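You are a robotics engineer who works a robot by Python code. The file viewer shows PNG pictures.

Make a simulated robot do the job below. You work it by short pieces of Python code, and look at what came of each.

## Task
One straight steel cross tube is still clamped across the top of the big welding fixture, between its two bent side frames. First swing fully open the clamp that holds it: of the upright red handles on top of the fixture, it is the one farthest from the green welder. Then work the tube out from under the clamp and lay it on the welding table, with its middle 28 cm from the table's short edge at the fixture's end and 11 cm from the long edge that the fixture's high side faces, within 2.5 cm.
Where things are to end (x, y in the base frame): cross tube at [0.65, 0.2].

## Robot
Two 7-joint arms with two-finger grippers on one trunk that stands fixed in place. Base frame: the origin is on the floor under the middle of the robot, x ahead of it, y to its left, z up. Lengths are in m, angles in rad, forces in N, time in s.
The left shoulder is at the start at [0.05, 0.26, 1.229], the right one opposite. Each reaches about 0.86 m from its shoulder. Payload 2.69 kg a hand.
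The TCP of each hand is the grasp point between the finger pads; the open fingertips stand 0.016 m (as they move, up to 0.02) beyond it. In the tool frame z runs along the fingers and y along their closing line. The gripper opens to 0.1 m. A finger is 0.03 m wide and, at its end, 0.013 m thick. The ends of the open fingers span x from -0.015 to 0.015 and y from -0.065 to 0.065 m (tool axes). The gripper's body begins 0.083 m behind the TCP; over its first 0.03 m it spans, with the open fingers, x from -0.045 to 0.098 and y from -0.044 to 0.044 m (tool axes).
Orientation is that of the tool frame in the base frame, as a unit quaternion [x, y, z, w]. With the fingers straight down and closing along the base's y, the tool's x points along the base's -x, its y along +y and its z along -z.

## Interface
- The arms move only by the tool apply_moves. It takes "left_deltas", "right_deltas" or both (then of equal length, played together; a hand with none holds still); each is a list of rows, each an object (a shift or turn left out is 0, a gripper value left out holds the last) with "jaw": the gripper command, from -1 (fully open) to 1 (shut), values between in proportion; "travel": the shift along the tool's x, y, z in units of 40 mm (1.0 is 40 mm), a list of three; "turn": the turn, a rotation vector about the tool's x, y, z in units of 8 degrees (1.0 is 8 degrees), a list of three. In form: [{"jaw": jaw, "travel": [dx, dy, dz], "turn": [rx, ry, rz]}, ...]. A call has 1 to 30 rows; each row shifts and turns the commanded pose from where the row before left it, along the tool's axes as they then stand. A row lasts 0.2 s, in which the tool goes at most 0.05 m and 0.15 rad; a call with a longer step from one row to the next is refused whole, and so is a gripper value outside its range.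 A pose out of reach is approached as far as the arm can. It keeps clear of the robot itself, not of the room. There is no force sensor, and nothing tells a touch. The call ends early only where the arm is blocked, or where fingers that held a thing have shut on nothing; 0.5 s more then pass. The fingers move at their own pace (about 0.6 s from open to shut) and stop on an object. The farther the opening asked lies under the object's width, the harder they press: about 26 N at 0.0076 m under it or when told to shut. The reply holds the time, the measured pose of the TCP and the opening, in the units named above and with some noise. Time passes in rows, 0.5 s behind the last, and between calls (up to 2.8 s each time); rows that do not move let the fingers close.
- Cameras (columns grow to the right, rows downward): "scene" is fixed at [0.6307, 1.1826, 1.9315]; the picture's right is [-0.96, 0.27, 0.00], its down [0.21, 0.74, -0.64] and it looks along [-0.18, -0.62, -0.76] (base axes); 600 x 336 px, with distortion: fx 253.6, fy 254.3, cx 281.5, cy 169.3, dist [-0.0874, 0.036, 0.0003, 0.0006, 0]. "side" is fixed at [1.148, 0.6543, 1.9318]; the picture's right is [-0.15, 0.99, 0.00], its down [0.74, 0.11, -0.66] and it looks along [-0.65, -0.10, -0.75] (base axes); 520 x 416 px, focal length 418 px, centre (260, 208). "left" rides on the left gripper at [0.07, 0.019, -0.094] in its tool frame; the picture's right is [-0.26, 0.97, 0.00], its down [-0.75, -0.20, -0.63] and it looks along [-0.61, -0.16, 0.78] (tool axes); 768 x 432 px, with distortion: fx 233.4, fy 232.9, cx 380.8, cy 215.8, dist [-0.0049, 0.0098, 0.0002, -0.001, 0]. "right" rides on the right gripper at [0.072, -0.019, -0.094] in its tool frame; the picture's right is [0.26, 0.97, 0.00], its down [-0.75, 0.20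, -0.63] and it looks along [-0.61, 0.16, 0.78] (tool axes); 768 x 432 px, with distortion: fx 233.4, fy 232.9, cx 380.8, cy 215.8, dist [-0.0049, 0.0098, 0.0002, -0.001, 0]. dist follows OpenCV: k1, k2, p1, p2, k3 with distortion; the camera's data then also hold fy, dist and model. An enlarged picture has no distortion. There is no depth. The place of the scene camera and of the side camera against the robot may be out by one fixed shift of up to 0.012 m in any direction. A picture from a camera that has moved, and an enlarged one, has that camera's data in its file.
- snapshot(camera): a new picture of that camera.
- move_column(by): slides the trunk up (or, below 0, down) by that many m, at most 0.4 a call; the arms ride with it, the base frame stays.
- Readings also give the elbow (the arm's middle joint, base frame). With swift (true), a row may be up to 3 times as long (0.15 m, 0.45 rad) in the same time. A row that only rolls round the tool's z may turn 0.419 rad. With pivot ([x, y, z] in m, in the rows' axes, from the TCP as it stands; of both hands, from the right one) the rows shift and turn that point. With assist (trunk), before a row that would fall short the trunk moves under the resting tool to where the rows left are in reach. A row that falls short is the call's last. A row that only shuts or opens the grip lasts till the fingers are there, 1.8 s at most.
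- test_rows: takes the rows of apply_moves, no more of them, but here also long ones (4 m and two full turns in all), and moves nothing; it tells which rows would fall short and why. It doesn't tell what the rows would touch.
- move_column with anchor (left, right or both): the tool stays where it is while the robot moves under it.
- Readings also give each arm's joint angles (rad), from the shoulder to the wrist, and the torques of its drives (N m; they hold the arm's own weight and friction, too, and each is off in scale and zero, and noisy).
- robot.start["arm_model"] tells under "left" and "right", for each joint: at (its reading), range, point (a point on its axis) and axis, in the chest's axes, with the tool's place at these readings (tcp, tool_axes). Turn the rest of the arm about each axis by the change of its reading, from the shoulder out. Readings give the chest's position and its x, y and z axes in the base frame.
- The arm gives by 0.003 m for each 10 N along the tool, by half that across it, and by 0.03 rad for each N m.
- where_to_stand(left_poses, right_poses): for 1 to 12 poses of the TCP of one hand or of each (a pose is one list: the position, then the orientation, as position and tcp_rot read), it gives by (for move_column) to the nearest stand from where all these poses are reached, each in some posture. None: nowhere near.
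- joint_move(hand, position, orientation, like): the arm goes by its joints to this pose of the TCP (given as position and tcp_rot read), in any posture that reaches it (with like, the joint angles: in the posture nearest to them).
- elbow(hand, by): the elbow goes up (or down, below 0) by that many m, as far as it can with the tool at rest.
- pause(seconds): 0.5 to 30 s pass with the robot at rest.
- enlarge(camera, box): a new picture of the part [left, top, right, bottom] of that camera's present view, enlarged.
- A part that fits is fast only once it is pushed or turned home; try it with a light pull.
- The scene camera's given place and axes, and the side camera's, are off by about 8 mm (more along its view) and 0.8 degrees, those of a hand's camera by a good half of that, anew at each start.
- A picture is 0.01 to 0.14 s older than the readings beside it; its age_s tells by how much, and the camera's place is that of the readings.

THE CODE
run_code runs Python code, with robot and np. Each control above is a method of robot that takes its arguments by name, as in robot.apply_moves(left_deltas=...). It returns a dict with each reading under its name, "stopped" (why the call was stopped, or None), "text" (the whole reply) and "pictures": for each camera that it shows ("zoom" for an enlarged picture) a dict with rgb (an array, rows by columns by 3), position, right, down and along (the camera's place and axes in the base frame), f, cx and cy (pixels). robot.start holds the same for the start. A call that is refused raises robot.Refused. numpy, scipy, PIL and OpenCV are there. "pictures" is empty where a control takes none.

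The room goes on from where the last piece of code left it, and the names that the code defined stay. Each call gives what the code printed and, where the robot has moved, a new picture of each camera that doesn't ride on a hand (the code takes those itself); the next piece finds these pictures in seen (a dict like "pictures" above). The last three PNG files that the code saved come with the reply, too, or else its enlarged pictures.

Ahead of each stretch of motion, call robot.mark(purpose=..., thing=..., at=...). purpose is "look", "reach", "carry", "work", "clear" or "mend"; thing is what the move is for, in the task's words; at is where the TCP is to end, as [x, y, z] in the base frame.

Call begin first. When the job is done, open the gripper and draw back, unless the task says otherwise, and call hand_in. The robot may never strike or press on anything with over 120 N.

Request:
begin()

```text
The code runs in /workdir/runs/start0.
time_s: 0.0
left_position: [0.2084, 0.3135, 1.437]
left_tcp_rot: [0.0, 1.0, 0.0, 0.001]
left_grip_width: 0.1001
left_joint angles: [0.403, 2.527, 0.424, 1.758, -0.363, 2.011, -2.635]
left_joint torques: [1.17, 8.59, 3.11, -3.91, -0.05, 0.07, -0.04]
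left_elbow: [-0.043, 0.4445, 1.4907]
right_position: [0.3084, 0.0161, 1.416]
right_tcp_rot: [0.0, 1.0, 0.002, -0.001]
right_grip_width: 0.1
right_joint angles: [2.377, 0.08, -1.306, 1.29, -0.805, 2.011, -1.635]
right_joint torques: [11.14, 4.32, 5.61, -4.08, -0.05, -0.06, 0.07]
right_elbow: [0.277, -0.2659, 1.4699]
trunk travel left (down, up): [-0.287, 0.035]
chest position: [-0.0013, 0.0004, 1.2293]
chest axes: [[1.0, 0.0, 0.0], [0.0, 1.0, 0.0], [0.0, 0.0, 1.0]]
at 0 s; pictures: scene, side
```

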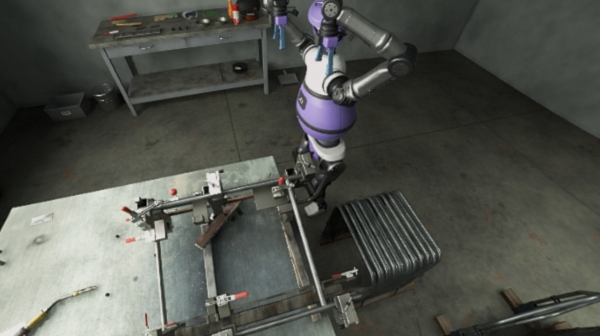

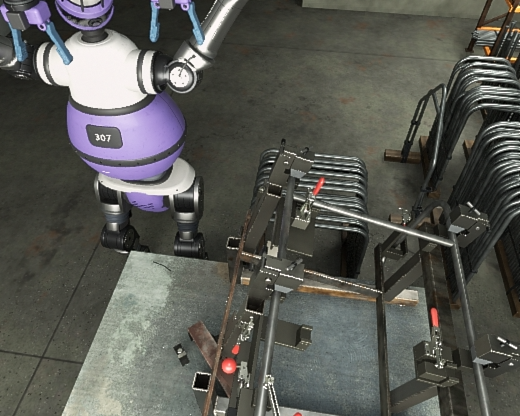

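```python
from PIL import Image
import cv2
print({k:v for k,v in robot.start.items() if k not in('pictures','text')})
def save(p,name):
    Image.fromarray(p['rgb']).save(name)
def info(p):
    print({k:(v if k!='rgb' else v.shape) for k,v in p.items()})
for k,p in robot.start['pictures'].items(): info(p)
z1=robot.enlarge(camera='side',box=[240,120,380,260])['pictures']['zoom']; info(z1); save(z1,'z1.png')
z2=robot.enlarge(camera='side',box=[200,120,520,416])['pictures']['zoom']; info(z2); save(z2,'z2.png')
z3=robot.enlarge(camera='scene',box=[180,140,400,336])['pictures']['zoom']; info(z3); save(z3,'z3.png')
```

```text
{'stopped': None, 'time_s': 0.0, 'left_position': [0.2084, 0.3135, 1.437], 'left_tcp_rot': [0.0, 1.0, 0.0, 0.001], 'left_grip_width': 0.1001, 'left_joint angles': [0.403, 2.527, 0.424, 1.758, -0.363, 2.011, -2.635], 'left_joint torques': [1.17, 8.59, 3.11, -3.91, -0.05, 0.07, -0.04], 'left_elbow': [-0.043, 0.4445, 1.4907], 'right_position': [0.3084, 0.0161, 1.416], 'right_tcp_rot': [0.0, 1.0, 0.002, -0.001], 'right_grip_width': 0.1, 'right_joint angles': [2.377, 0.08, -1.306, 1.29, -0.805, 2.011, -1.635], 'right_joint torques': [11.14, 4.32, 5.61, -4.08, -0.05, -0.06, 0.07], 'right_elbow': [0.277, -0.2659, 1.4699], 'trunk travel left (down, up)': [-0.287, 0.035], 'chest position': [-0.0013, 0.0004, 1.2293], 'chest axes': [[1.0, 0.0, 0.0], [0.0, 1.0, 0.0], [0.0, 0.0, 1.0]], 'arm_model': {'left': {'at': [0.40282, 2.52706, 0.42464, 1.75824, -0.36338, 2.00992, -2.6358], 'range': [[-1.15192, 2.96706], [-0.40143, 2.56563], [-2.56563, 2.56563], [0.03491, 2.51327], [-2.86234, 2.86234], [-2.00713, 2.00713], [-3.00197, 3.00197]], 'point': [[0.05, 0.1914, 0.0], [0.05, 0.26, 0.0], [0.0183, 0.3171, 0.0744], [-0.0408, 0.4435, 0.2596], [0.0368, 0.4087, 0.32], [0.2091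, 0.3134, 0.4126], [0.2091, 0.3134, 0.3576]], 'axis': [[0.0, -1.0, 0.0], [0.92, 0.0, 0.392], [0.3203, -0.5766, -0.7517], [0.5849, 0.7445, -0.3218], [-0.7918, 0.4382, -0.4255], [0.4842, 0.8749, -0.0001], [-0.0003, 0.0003, 1.0]], 'slides': [False, False, False, False, False, False, False], 'tcp': [0.2091, 0.3133, 0.2076], 'tool_axes': [[-1.0, -0.0003, -0.0003], [-0.0003, 1.0, -0.0003], [0.0003, -0.0003, -1.0]]}, 'right': {'at': [2.37766, 0.07959, -1.30638, 1.29032, -0.80529, 2.00992, -1.63607], 'range': [[-1.15192, 2.96706], [-0.40143, 2.56563], [-2.56563, 2.56563], [0.03491, 2.51327], [-2.86234, 2.86234], [-2.00713, 2.00713], [-3.00197, 3.00197]], 'point': [[0.05, -0.1914, 0.0], [0.05, -0.26, 0.0], [0.1183, -0.2679, 0.0713], [0.2748, -0.267, 0.2423], [0.295, -0.1814, 0.2985], [0.3082, 0.015, 0.3912], [0.3082, 0.0151, 0.3362]], 'axis': [[0.0, -1.0, 0.0], [0.7222, 0.0, -0.6917], [0.6895, -0.0794, 0.7199], [-0.7114, -0.2605, 0.6527], [0.0604, 0.9026, 0.4262], [-0.9978, 0.0666, 0.0005], [-0.0005, 0.0012, -1.0]], 'slides': [False, False, False, False, False, False, False], 'tcp': [0.3081, 0.0153, 0.1862], 'tool_axes': [[-1.0, 0.0013, 0.0005], [0.0013, 1.0, 0.0012], [-0.0005, 0.0012, -1.0]]}}}
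{'position': array([0.6307, 1.1826, 1.9315]), 'right': array([-0.962 ,  0.2731,  0.    ]), 'down': array([ 0.2088,  0.7355, -0.6445]), 'along': array([-0.1761, -0.62  , -0.7646]), 'f': 253.6, 'cx': 281.5, 'cy': 169.3, 'fy': 254.3, 'dist': array([-0.0874,  0.036 ,  0.0003,  0.0006,  0.    ]), 'model': 'radial', 'age_s': 0.048, 'rgb': (336, 600, 3)}
{'position': array([ 0.2358, -0.0042,  1.509 ]), 'right': array([-0.2566,  0.9665,  0.0024]), 'down': array([0.7514, 0.1979, 0.6295]), 'along': array([ 0.6078,  0.1634, -0.777 ]), 'f': 233.4, 'cx': 380.8, 'cy': 215.8, 'fy': 232.9, 'dist': array([-0.0049,  0.0098,  0.0002, -0.001 ,  0.    ]), 'model': 'radial', 'age_s': 0.037, 'rgb': (432, 768, 3)}
{'position': array([0.1384, 0.3328, 1.5312]), 'right': array([2.571e-01, 9.663e-01, 8.000e-04]), 'down': array([ 0.7507, -0.2003,  0.6297]), 'along': array([ 0.6086, -0.1614, -0.7769]), 'f': 233.4, 'cx': 380.8, 'cy': 215.8, 'fy': 232.9, 'dist': array([-0.0049,  0.0098,  0.0002, -0.001 ,  0.    ]), 'model': 'radial', 'age_s': 0.056, 'rgb': (432, 768, 3)}
{'position': array([1.148 , 0.6543, 1.9318]), 'right': array([-0.149 ,  0.9888,  0.    ]), 'down': array([ 0.7442,  0.1121, -0.6585]), 'along': array([-0.6511, -0.0981, -0.7526]), 'f': 417.9, 'cx': 260.0, 'cy': 208.0, 'age_s': 0.041, 'rgb': (416, 520, 3)}
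{'position': array([1.148 , 0.6543, 1.9318]), 'right': array([-0.149 ,  0.9888,  0.    ]), 'down': array([ 0.7442,  0.1121, -0.6585]), 'along': array([-0.6511, -0.0981, -0.7526]), 'f': 1241.7, 'cx': 111.4, 'cy': 261.5, 'age_s': 0.041, 'rgb': (416, 520, 3)}
{'position': array([1.148 , 0.6543, 1.9318]), 'right': array([-0.149 ,  0.9888,  0.    ]), 'down': array([ 0.7442,  0.1121, -0.6585]), 'along': array([-0.6511, -0.0981, -0.7526]), 'f': 587.3, 'cx': 154.6, 'cy': 123.7, 'age_s': 0.041, 'rgb': (416, 520, 3)}
{'position': array([0.6307, 1.1826, 1.9315]), 'right': array([-0.962 ,  0.2731,  0.    ]), 'down': array([ 0.2088,  0.7355, -0.6445]), 'along': array([-0.1761, -0.62  , -0.7646]), 'f': 413.8, 'cx': 285.5, 'cy': 48.5, 'age_s': 0.048, 'rgb': (332, 600, 3)}
at 0 s; pictures: z1.png, z2.png, z3.png
```

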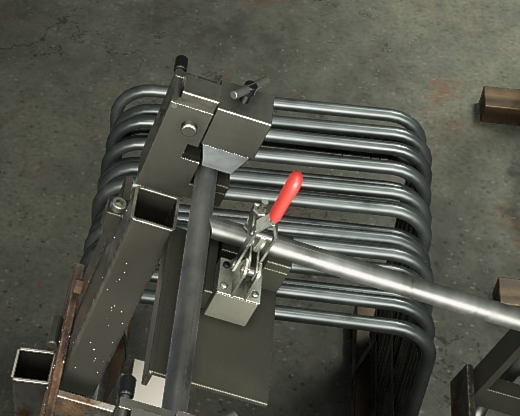

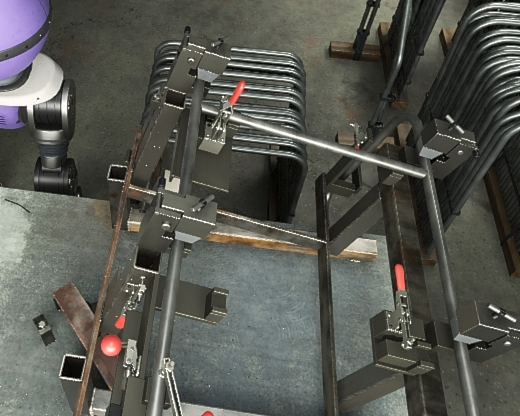

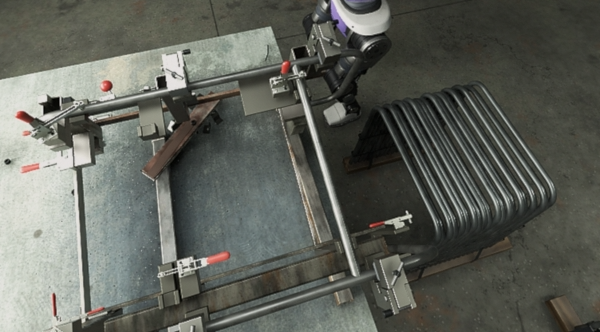

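```python
def up(p,name,s=2):
    im=Image.fromarray(p['rgb']); im=im.resize((int(im.width*s),int(im.height*s)),Image.LANCZOS); im.save(name)
za=robot.enlarge(camera='side',box=[270,165,356,234])['pictures']['zoom']; info(za); up(za,'z1.png')
zb=robot.enlarge(camera='scene',box=[245,160,335,210])['pictures']['zoom']; info(zb); up(zb,'z2.png')
L0=robot.snapshot(camera='left')['pictures']['left']; info(L0); up(L0,'z3.png')
```

```text
{'position': array([1.148 , 0.6543, 1.9318]), 'right': array([-0.149 ,  0.9888,  0.    ]), 'down': array([ 0.7442,  0.1121, -0.6585]), 'along': array([-0.6511, -0.0981, -0.7526]), 'f': 2519.5, 'cx': -59.5, 'cy': 259.2, 'age_s': 0.041, 'rgb': (416, 520, 3)}
{'position': array([0.6307, 1.1826, 1.9315]), 'right': array([-0.962 ,  0.2731,  0.    ]), 'down': array([ 0.2088,  0.7355, -0.6445]), 'along': array([-0.1761, -0.62  , -0.7646]), 'f': 1680.2, 'cx': 243.2, 'cy': 61.3, 'age_s': 0.048, 'rgb': (332, 600, 3)}
{'position': array([0.1384, 0.3328, 1.5312]), 'right': array([2.571e-01, 9.663e-01, 8.000e-04]), 'down': array([ 0.7507, -0.2003,  0.6297]), 'along': array([ 0.6086, -0.1614, -0.7769]), 'f': 233.4, 'cx': 380.8, 'cy': 215.8, 'fy': 232.9, 'dist': array([-0.0049,  0.0098,  0.0002, -0.001 ,  0.    ]), 'model': 'radial', 'age_s': 0.056, 'rgb': (432, 768, 3)}
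at 0 s; pictures: z1.png, z2.png, z3.png
```

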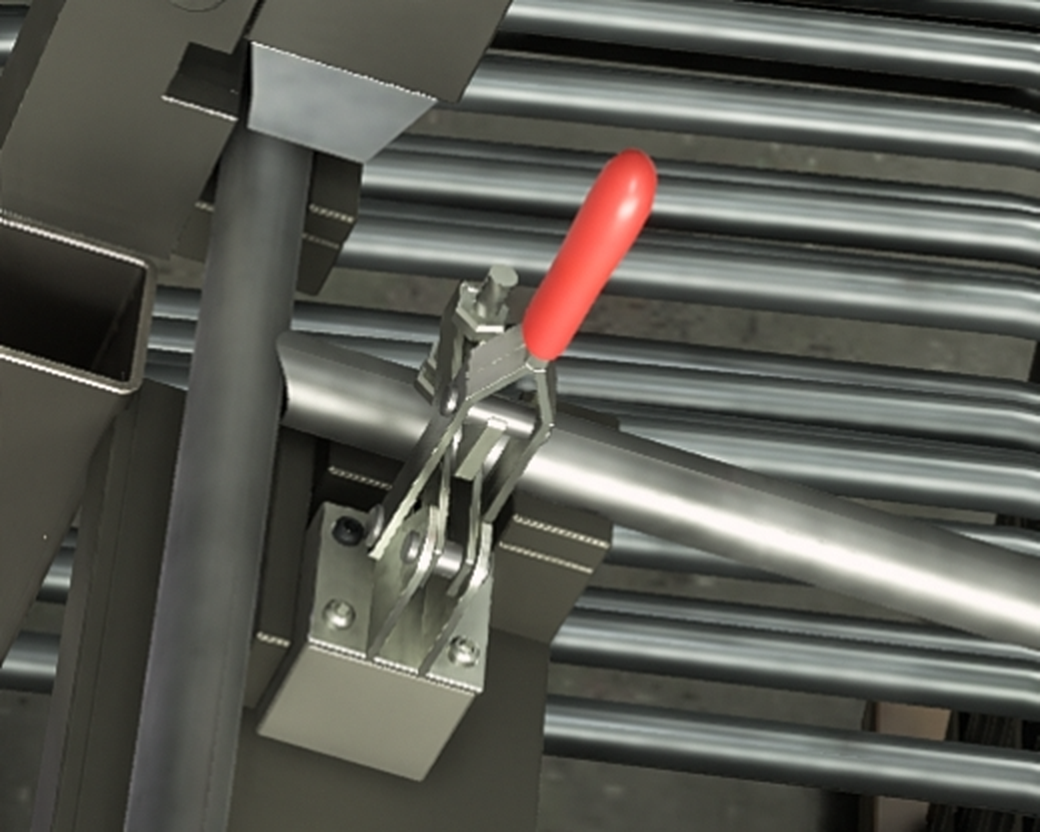

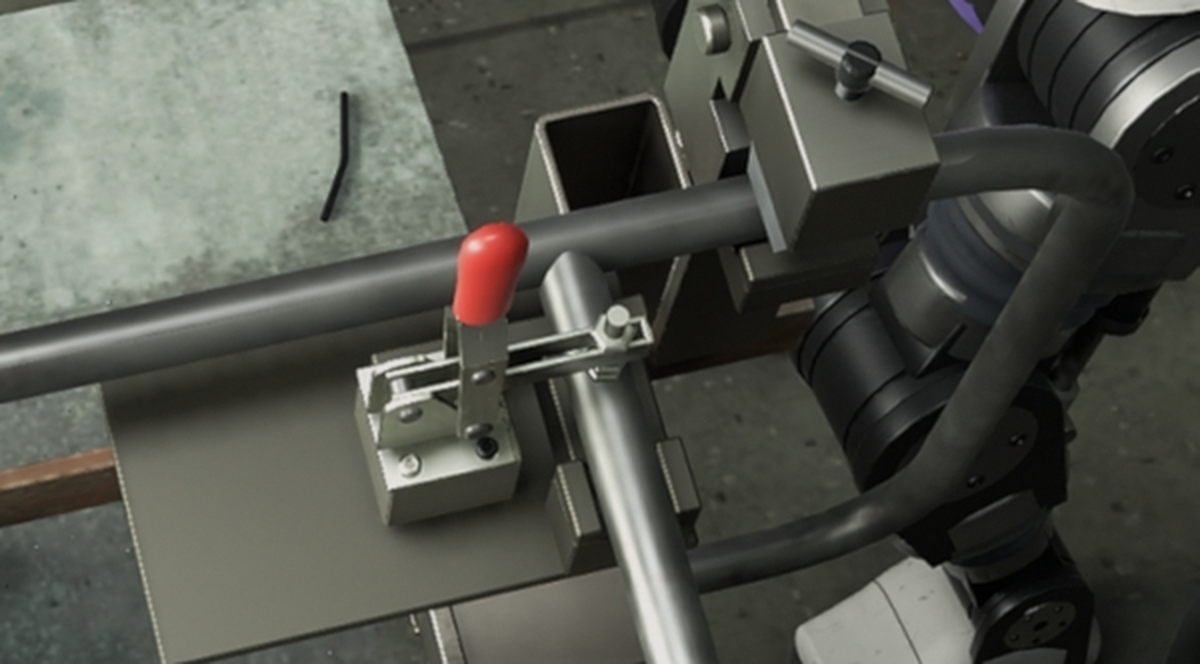

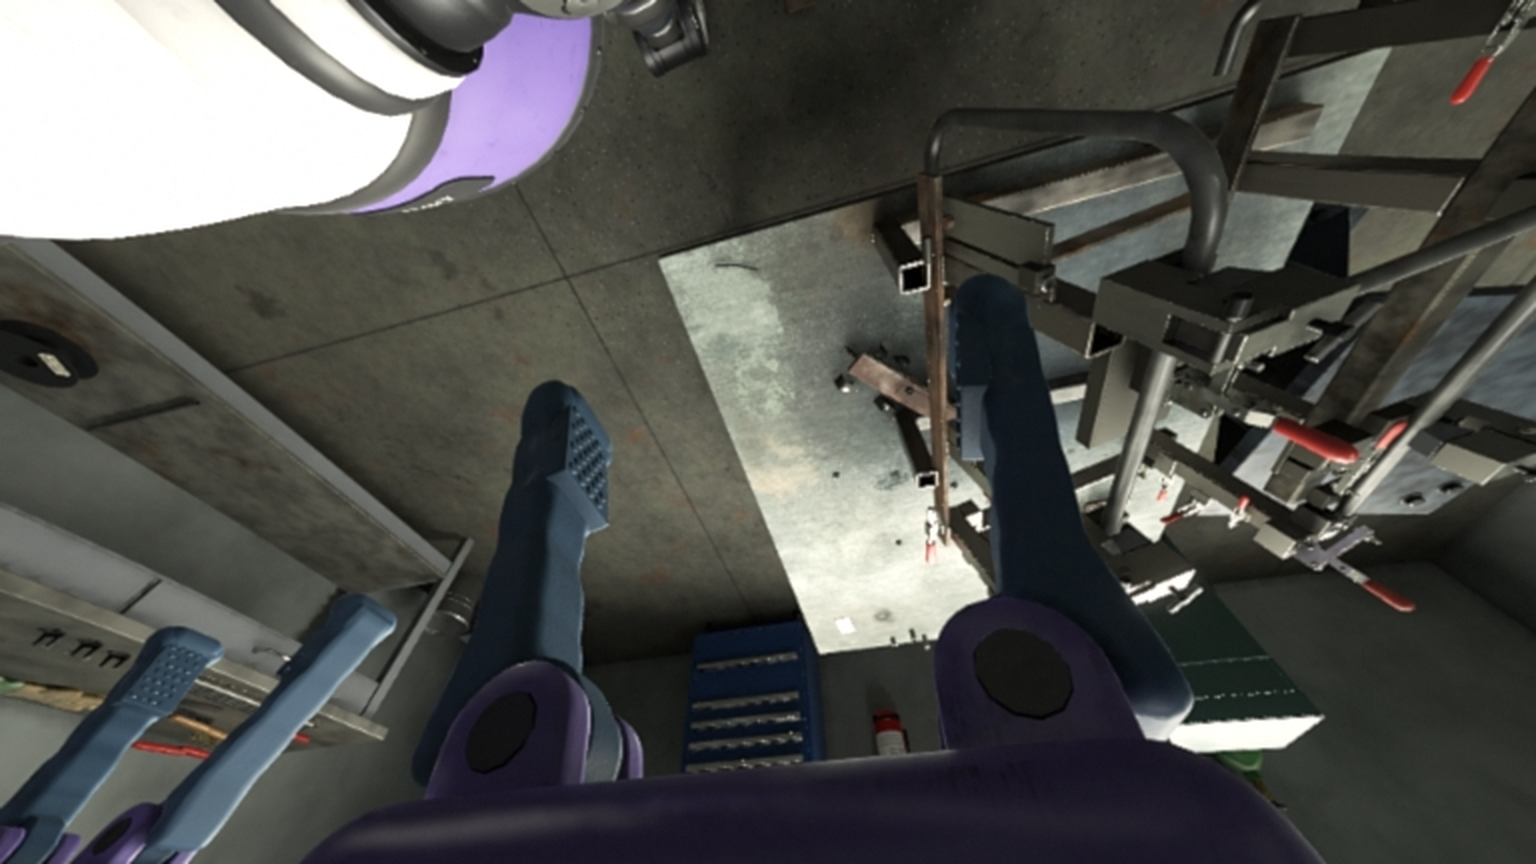

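```python
R0=robot.snapshot(camera='right')['pictures']['right']; info(R0); up(R0,'z1.png')
zl=robot.enlarge(camera='left',box=[540,120,732,260])['pictures']['zoom']; info(zl); up(zl,'z2.png')
```

```text
{'position': array([ 0.2358, -0.0042,  1.509 ]), 'right': array([-0.2566,  0.9665,  0.0024]), 'down': array([0.7514, 0.1979, 0.6295]), 'along': array([ 0.6078,  0.1634, -0.777 ]), 'f': 233.4, 'cx': 380.8, 'cy': 215.8, 'fy': 232.9, 'dist': array([-0.0049,  0.0098,  0.0002, -0.001 ,  0.    ]), 'model': 'radial', 'age_s': 0.037, 'rgb': (432, 768, 3)}
{'position': array([0.1384, 0.3328, 1.5312]), 'right': array([2.571e-01, 9.663e-01, 8.000e-04]), 'down': array([ 0.7507, -0.2003,  0.6297]), 'along': array([ 0.6086, -0.1614, -0.7769]), 'f': 723.7, 'cx': -391.7, 'cy': 297.7, 'age_s': 0.056, 'rgb': (435, 768, 3)}
at 0 s; pictures: z1.png, z2.png
```

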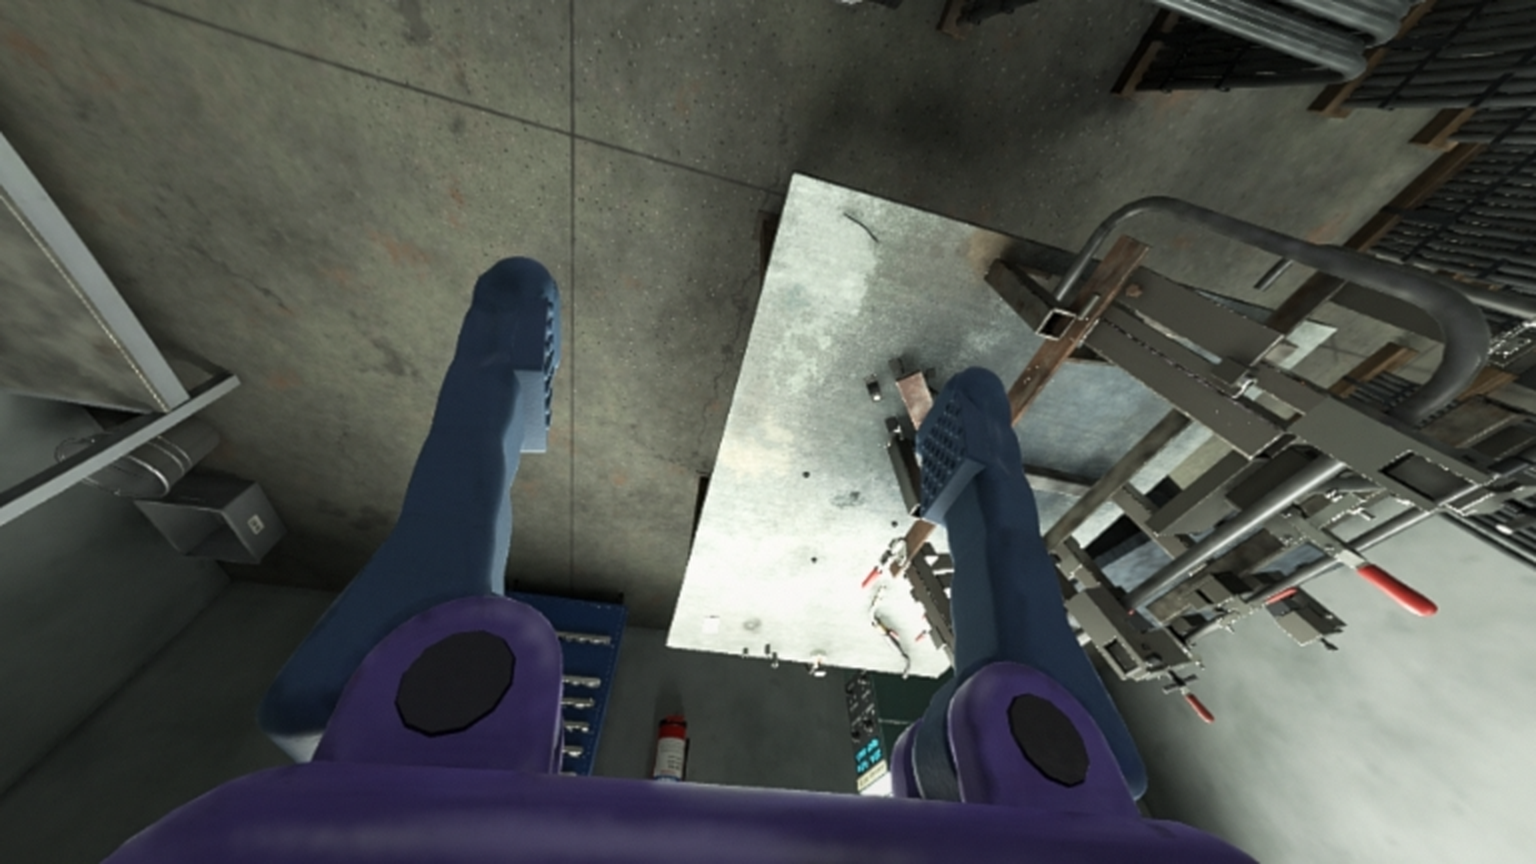

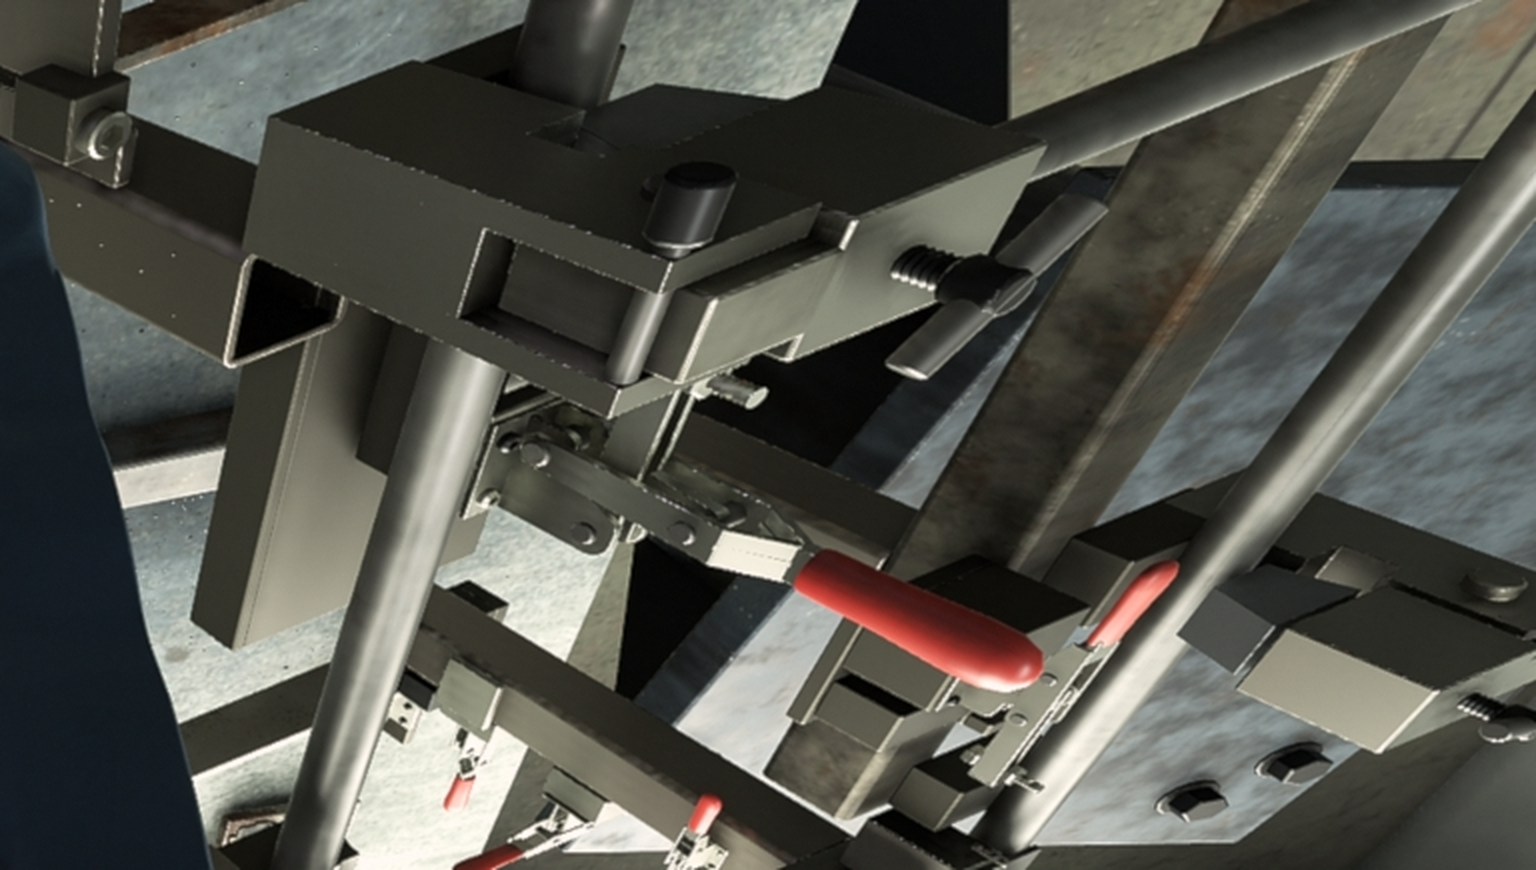

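```python
zr=robot.enlarge(camera='right',box=[600,200,768,320])['pictures']['zoom']; info(zr); up(zr,'z1.png')
def ray(p,u,v,s=1):
    u=(u+.5)/s-.5; v=(v+.5)/s-.5
    f=p['f']; fy=p.get('fy',f)
    if 'dist' in p:
        K=np.array([[f,0,p['cx']],[0,fy,p['cy']],[0,0,1.]])
        x,y=cv2.undistortPoints(np.array([[[u,v]]],float),K,np.array(p['dist'],float))[0,0]
    else: x=(u-p['cx'])/f; y=(v-p['cy'])/fy
    d=x*np.array(p['right'])+y*np.array(p['down'])+np.array(p['along'])
    return np.array(p['position']),d/np.linalg.norm(d)
def proj(p,X,s=1):
    d=np.array(X)-p['position']; z=d@p['along']; x=d@p['right']/z; y=d@p['down']/z
    f=p['f']; fy=p.get('fy',f)
    if 'dist' in p:
        k1,k2,p1,p2,k3=p['dist']; r2=x*x+y*y; c=1+k1*r2+k2*r2*r2+k3*r2**3
        x,y=x*c+2*p1*x*y+p2*(r2+2*x*x), y*c+p1*(r2+2*y*y)+2*p2*x*y
    return np.array([(x*f+p['cx']+.5)*s-.5,(y*fy+p['cy']+.5)*s-.5]).T
def tri(*rays):
    A=np.zeros((3,3));b=np.zeros(3)
    for o,d in rays:
        M=np.eye(3)-np.outer(d,d);A+=M;b+=M@o
    X=np.linalg.solve(A,b)
    return X,[round(float(np.linalg.norm(np.cross(X-o,d))),4) for o,d in rays]
def onz(r,z):
    o,d=r; return o+d*(z-o[2])/d[2]
np.set_printoptions(precision=4,suppress=True)
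print('tip',tri(ray(za,632,176,2),ray(zb,497,248,2),ray(zl,1010,660,2)))
print('redbase',tri(ray(za,541,340,2),ray(zb,480,305,2),ray(zl,810,572,2)))
print('spindle top',tri(ray(za,503,275,2),ray(zb,617,315,2),ray(zl,754,397,2)))
```

```text
{'position': array([ 0.2358, -0.0042,  1.509 ]), 'right': array([-0.2566,  0.9665,  0.0024]), 'down': array([0.7514, 0.1979, 0.6295]), 'along': array([ 0.6078,  0.1634, -0.777 ]), 'f': 848.2, 'cx': -629.4, 'cy': 57.5, 'age_s': 0.037, 'rgb': (435, 768, 3)}
tip (array([0.48  , 0.6914, 1.2725]), [0.0046, 0.0083, 0.0062])
redbase (array([0.4818, 0.679 , 1.2315]), [0.0027, 0.0078, 0.0063])
spindle top (array([0.4407, 0.6715, 1.2046]), [0.0035, 0.0081, 0.0061])
at 0 s; pictures: z1.png
```

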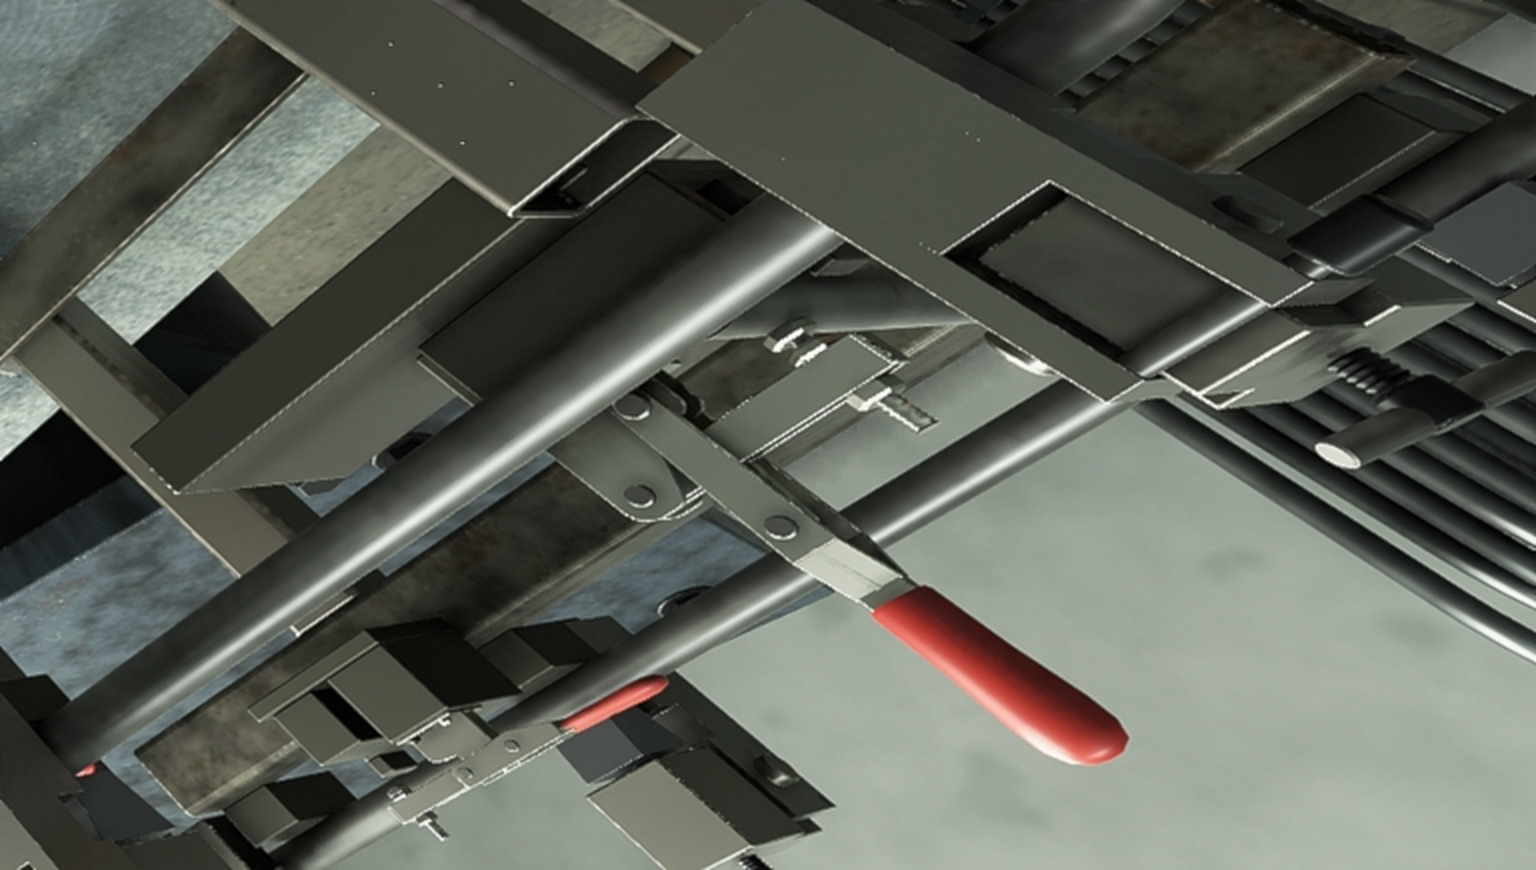

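```python
def zoom(cam,box): return robot.enlarge(camera=cam,box=box)['pictures']['zoom']
ta=zoom('side',[110,225,270,353]); up(ta,'z1.png')
tl=zoom('left',[310,85,490,215]); up(tl,'z2.png')
tr=zoom('right',[370,70,590,210]); up(tr,'z3.png')
```

```text
at 0 s; pictures: z1.png, z2.png, z3.png
```

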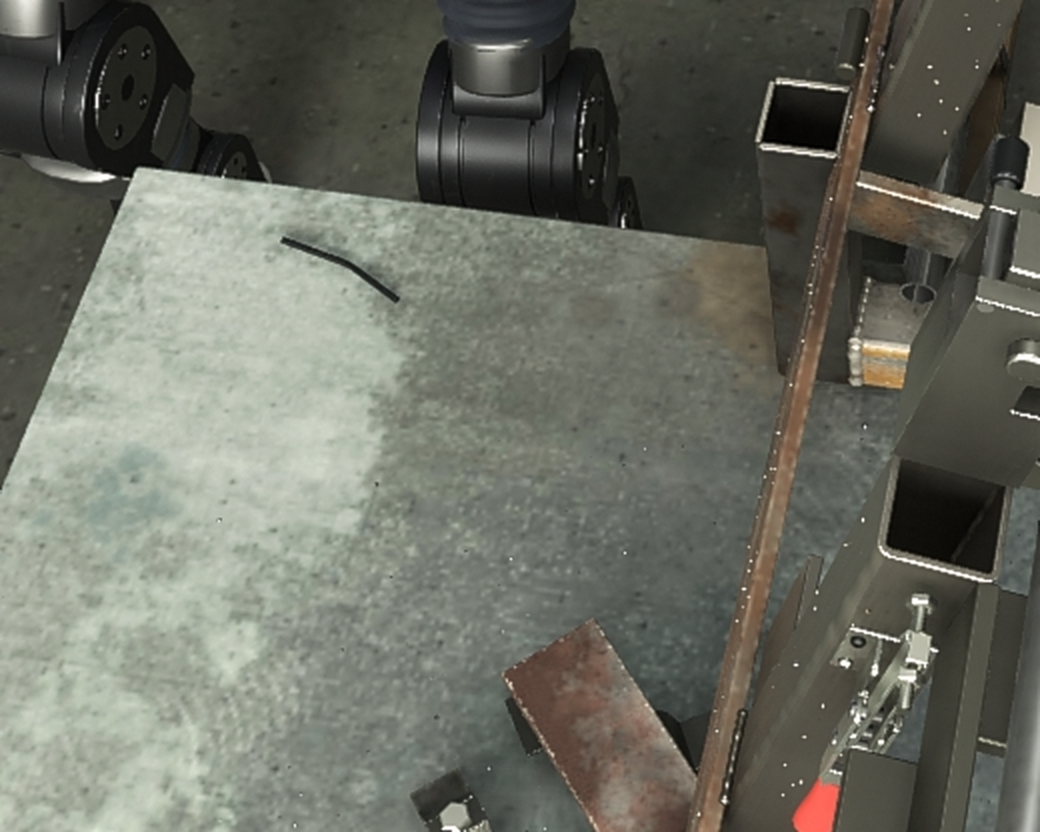

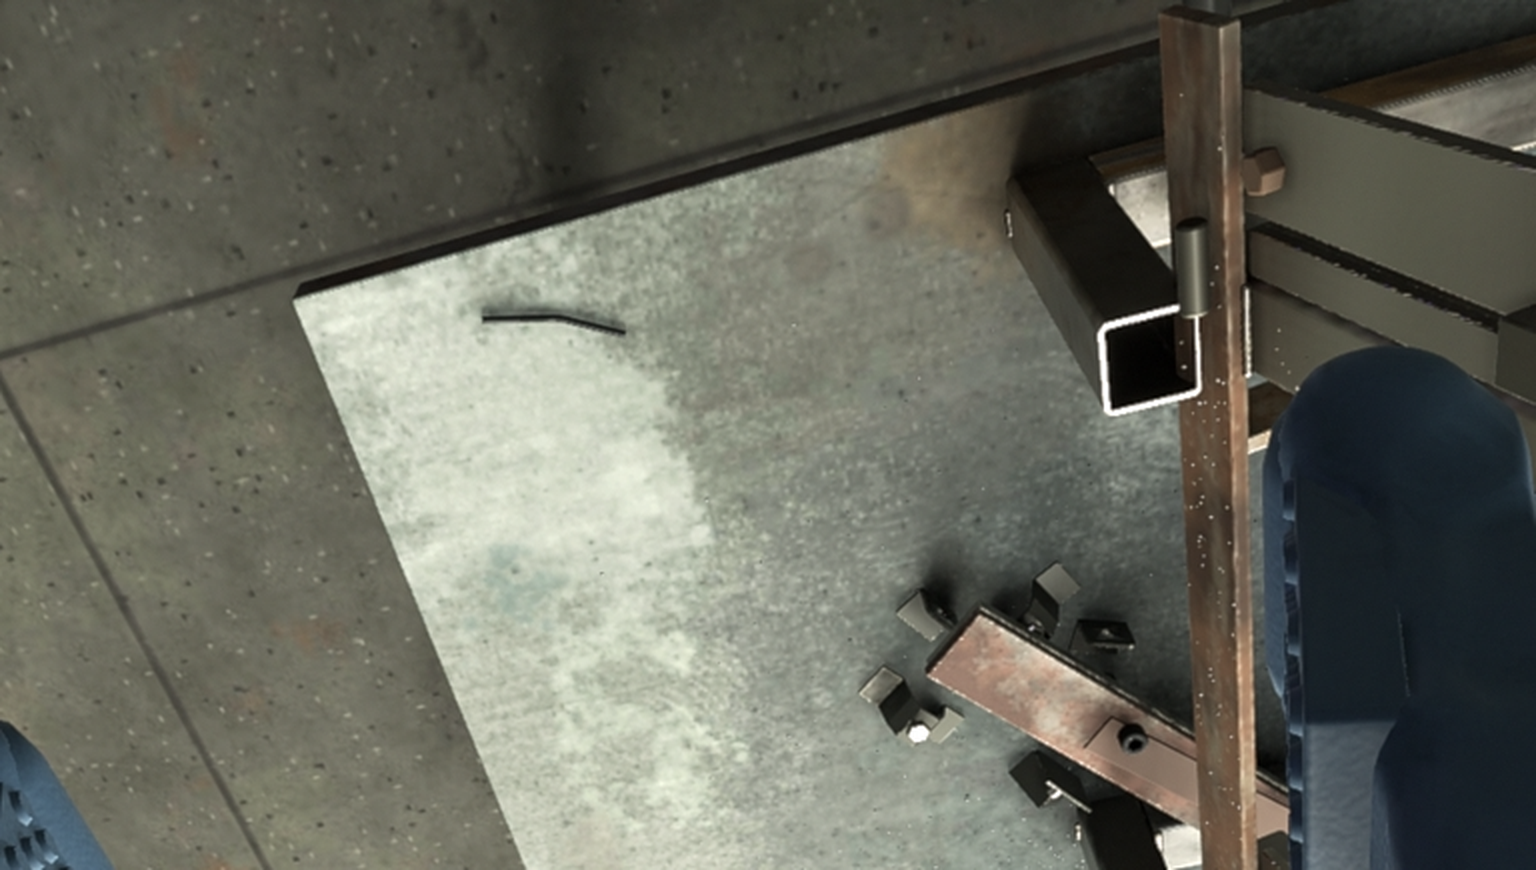

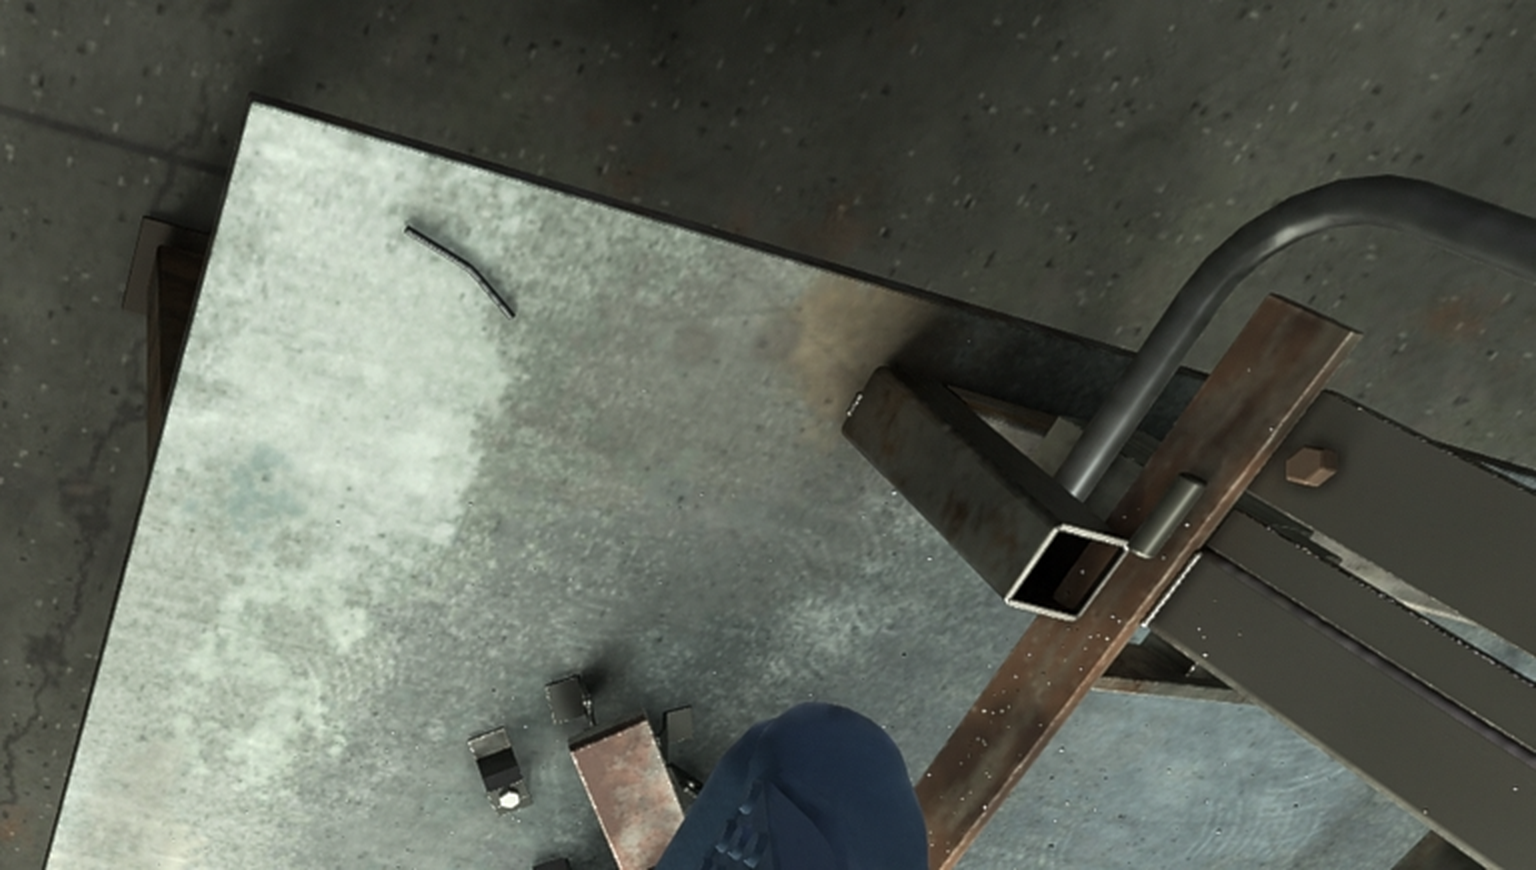

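```python
tb=zoom('scene',[190,145,330,223]); up(tb,'z1.png')
ea=zoom('side',[380,185,500,281]); up(ea,'z2.png')
eb=zoom('scene',[260,256,380,330]); up(eb,'z3.png')
```

```text
at 0 s; pictures: z1.png, z2.png, z3.png
```

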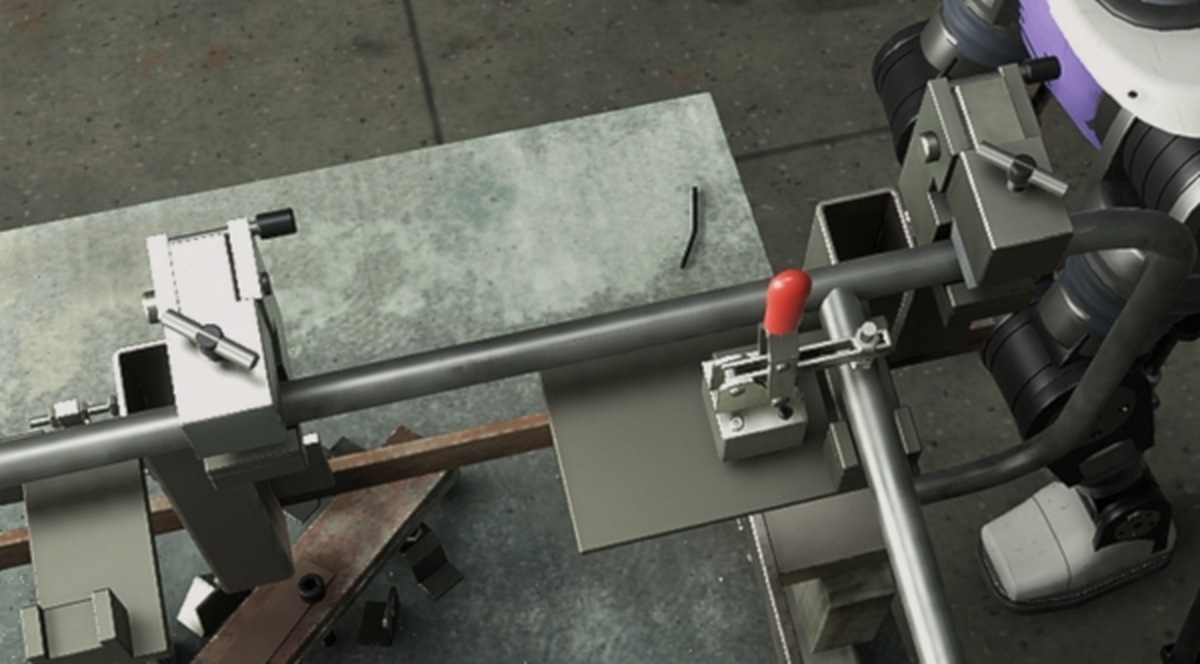

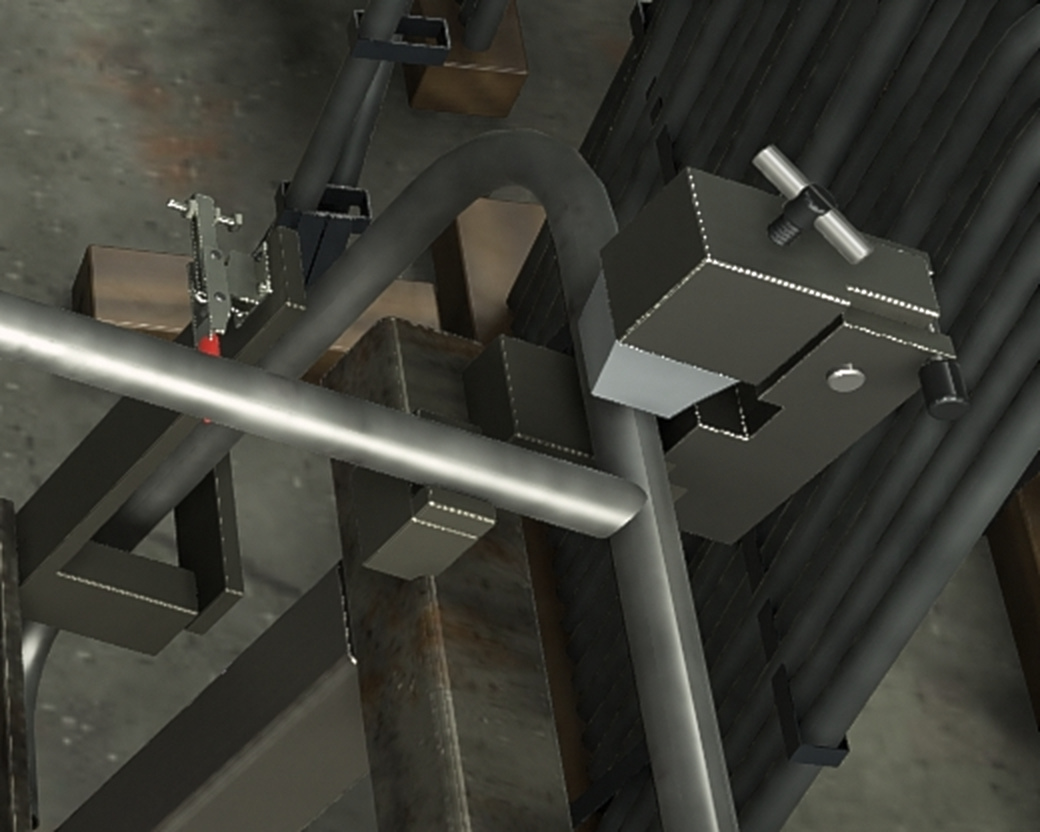

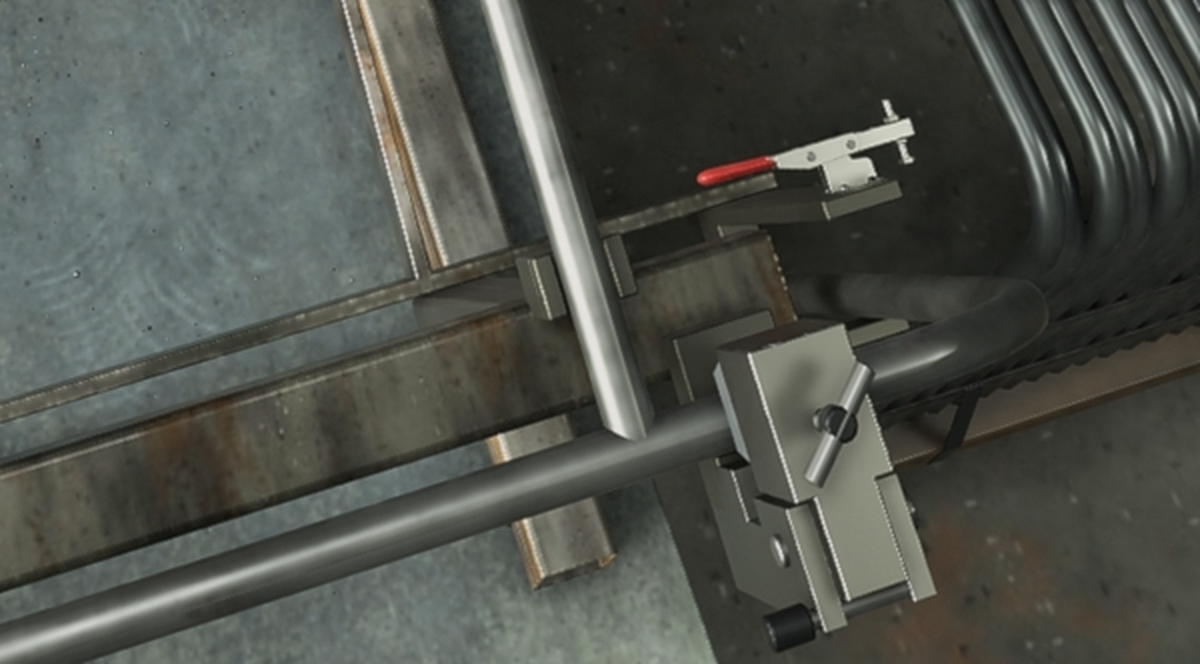

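```python
from scipy.spatial.transform import Rotation as Rot
from scipy.optimize import least_squares
pics={'za':(za,'side'),'zb':(zb,'scene'),'zl':(zl,'left'),'zr':(zr,'right'),'ta':(ta,'side'),'tl':(tl,'left'),'tr':(tr,'right'),'tb':(tb,'scene'),'ea':(ea,'side'),'eb':(eb,'scene'),'L0':(L0,'left'),'R0':(R0,'right')}
obs={
'tip':[('za',631,177),('zb',496,250),('zl',1008,659),('zr',1090,733)],
'redbase':[('za',542,340),('zb',480,305),('zl',808,572),('zr',897,600)],
'spindle':[('za',503,275),('zb',617,315),('zl',754,397),('zr',928,423)],
'hpiv-':[('za',375,521),('zl',535,456),('zr',632,406)],
'upriv-':[('za',449,402),('zl',681,534),('zr',781,528)],
'apiv-':[('za',409,547),('zl',584,534),('zr',639,496)],
'corner':[('ta',135,168),('tl',294,298),('tr',252,102),('tb',709,93)],
'wire1':[('ta',282,240),('tl',483,319),('tr',407,229),('tb',695,187),('zb',345,93)],
'wire2':[('ta',398,300),('tl',625,332),('tr',513,316),('tb',683,267),('zb',325,219)],
'rust1':[('ta',503,673),('tl',927,673),('tr',571,749)],
'rust2':[('ta',594,619),('tl',979,613),('tr',646,719),('tb',402,426)],
'Tend':[('zl',908,372),('zr',1337,455),('zb',793,33)],
'fT1':[('ea',765,153),('eb',864,368)],
'fT2':[('ea',861,254),('eb',814,480)],
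'fblk1':[('ea',709,259),('eb',748,353)],
'fblk2':[('ea',690,168),('eb',845,324)],
'fpin':[('ea',846,379),('eb',779,550)],
'tubefar':[('ea',647,495),('eb',637,440)],
'tubenear':[('za',279,340),('zb',566,252)],
'cb1':[('za',308,641),('zb',357,369)],
'cb2':[('za',482,690),('zb',389,489)],
'cb2low':[('za',424,780),('zb',388,525)],
'post1':[('ta',758,147),('tl',1108,414),('tr',1007,602)],
'post2':[('ta',775,80),('tl',1100,325),('tr',1061,525)],
'sq1':[('zl',229,365),('zr',510,214),('zb',537,120)],
}
cams=['side','scene','left','right']
def corr(p,cam,c):
    B=np.array([p['right'],p['down'],p['along']]).T
    U,_,Vt=np.linalg.svd(B);B=U@Vt
    q=dict(p); i=cams.index(cam); x=c[6*i:6*i+6]
    B2=B@Rot.from_rotvec(x[3:]).as_matrix()
    q['position']=np.array(p['position'])+B@x[:3]+(c[24:27] if i<2 else 0)
    q['right'],q['down'],q['along']=B2.T
    return q
def BA():
    names=list(obs)
    X0=np.array([tri(*[ray(pics[n][0],u,v,2) for n,u,v in obs[k]])[0] for k in names])
    sig=np.array(([.004,.004,.007]+[.008]*3)*2+([.0023,.0023,.004]+[.0046]*3)*2+[.005]*3)
    def res(x):
        c=x[:27];X=x[27:].reshape(-1,3); r=list(c/sig)
        cp={n:corr(p,cam,c) for n,(p,cam) in pics.items()}
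        for k,P in zip(names,X):
            for n,u,v in obs[k]:
                r+=list((proj(cp[n],P,2)-[u,v])/2.0)
        return np.array(r)
    s=least_squares(res,np.r_[np.zeros(27),X0.ravel()],loss='soft_l1',x_scale=0.01)
    c=s.x[:27]; P=dict(zip(names,s.x[27:].reshape(-1,3)))
    cp={n:corr(p,cam,c) for n,(p,cam) in pics.items()}
    print(c[:24].reshape(4,6),c[24:])
    for k in names: print(k,P[k],[round(float(np.linalg.norm(proj(cp[n],P[k],2)-[u,v])),1) for n,u,v in obs[k]])
    return c,P,cp
C,P,cp=BA()
```

```text
[[-0.0001  0.0005  0.0042 -0.0031  0.0047 -0.0019]
 [ 0.001   0.0014  0.0009 -0.0054  0.0089 -0.0189]
 [-0.0004 -0.001  -0.0046 -0.0047 -0.0014 -0.0007]
 [-0.0007  0.0024  0.002  -0.0008 -0.0013  0.0059]] [-0.0018  0.0015 -0.0052]
tip [0.478  0.6982 1.2677] [4.5, 7.5, 0.5, 0.7]
redbase [0.4797 0.6862 1.2271] [7.1, 2.1, 1.1, 2.1]
spindle [0.4385 0.6788 1.1993] [0.5, 0.8, 0.9, 1.7]
hpiv- [0.4769 0.6588 1.1643] [2.6, 1.0, 1.7]
upriv- [0.4797 0.6707 1.2052] [1.2, 0.8, 1.3]
apiv- [0.4971 0.6663 1.1813] [0.6, 1.7, 1.1]
corner [0.3628 0.0827 0.7041] [1.9, 0.9, 0.5, 0.9]
wire1 [0.3977 0.177  0.7076] [0.6, 0.6, 0.3, 0.3, 1.0]
wire2 [0.4243 0.2481 0.7067] [0.2, 0.6, 0.7, 0.5, 0.6]
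rust1 [0.6412 0.3697 0.7614] [0.5, 1.0, 1.5]
rust2 [0.6099 0.4036 0.7625] [1.9, 1.5, 1.1, 62.3]
Tend [0.3836 0.6447 1.2611] [1.3, 0.6, 2.2]
fT1 [0.3727 1.0745 1.1402] [0.3, 0.4]
fT2 [0.4005 1.0997 1.1315] [0.4, 0.5]
fblk1 [0.4053 1.058  1.1277] [0.4, 0.4]
fblk2 [0.369  1.0584 1.1272] [1.2, 1.6]
fpin [0.4084 1.1113 1.0861] [0.4, 0.4]
tubefar [0.4352 1.062  1.0538] [1.5, 2.1]
tubenear [0.4393 0.6358 1.1739] [0.6, 0.9]
cb1 [0.5035 0.6488 1.1571] [0.1, 0.2]
cb2 [0.5032 0.684  1.148 ] [0.3, 0.4]
cb2low [0.5015 0.6751 1.1154] [0.5, 0.8]
post1 [0.4391 0.4548 0.9081] [0.5, 0.7, 0.9]
post2 [0.4004 0.4547 0.9083] [0.8, 1.7, 1.3]
sq1 [0.4285 0.5703 1.1521] [1.5, 0.8, 0.8]
at 0 s; pictures: none, as the robot has not moved
```

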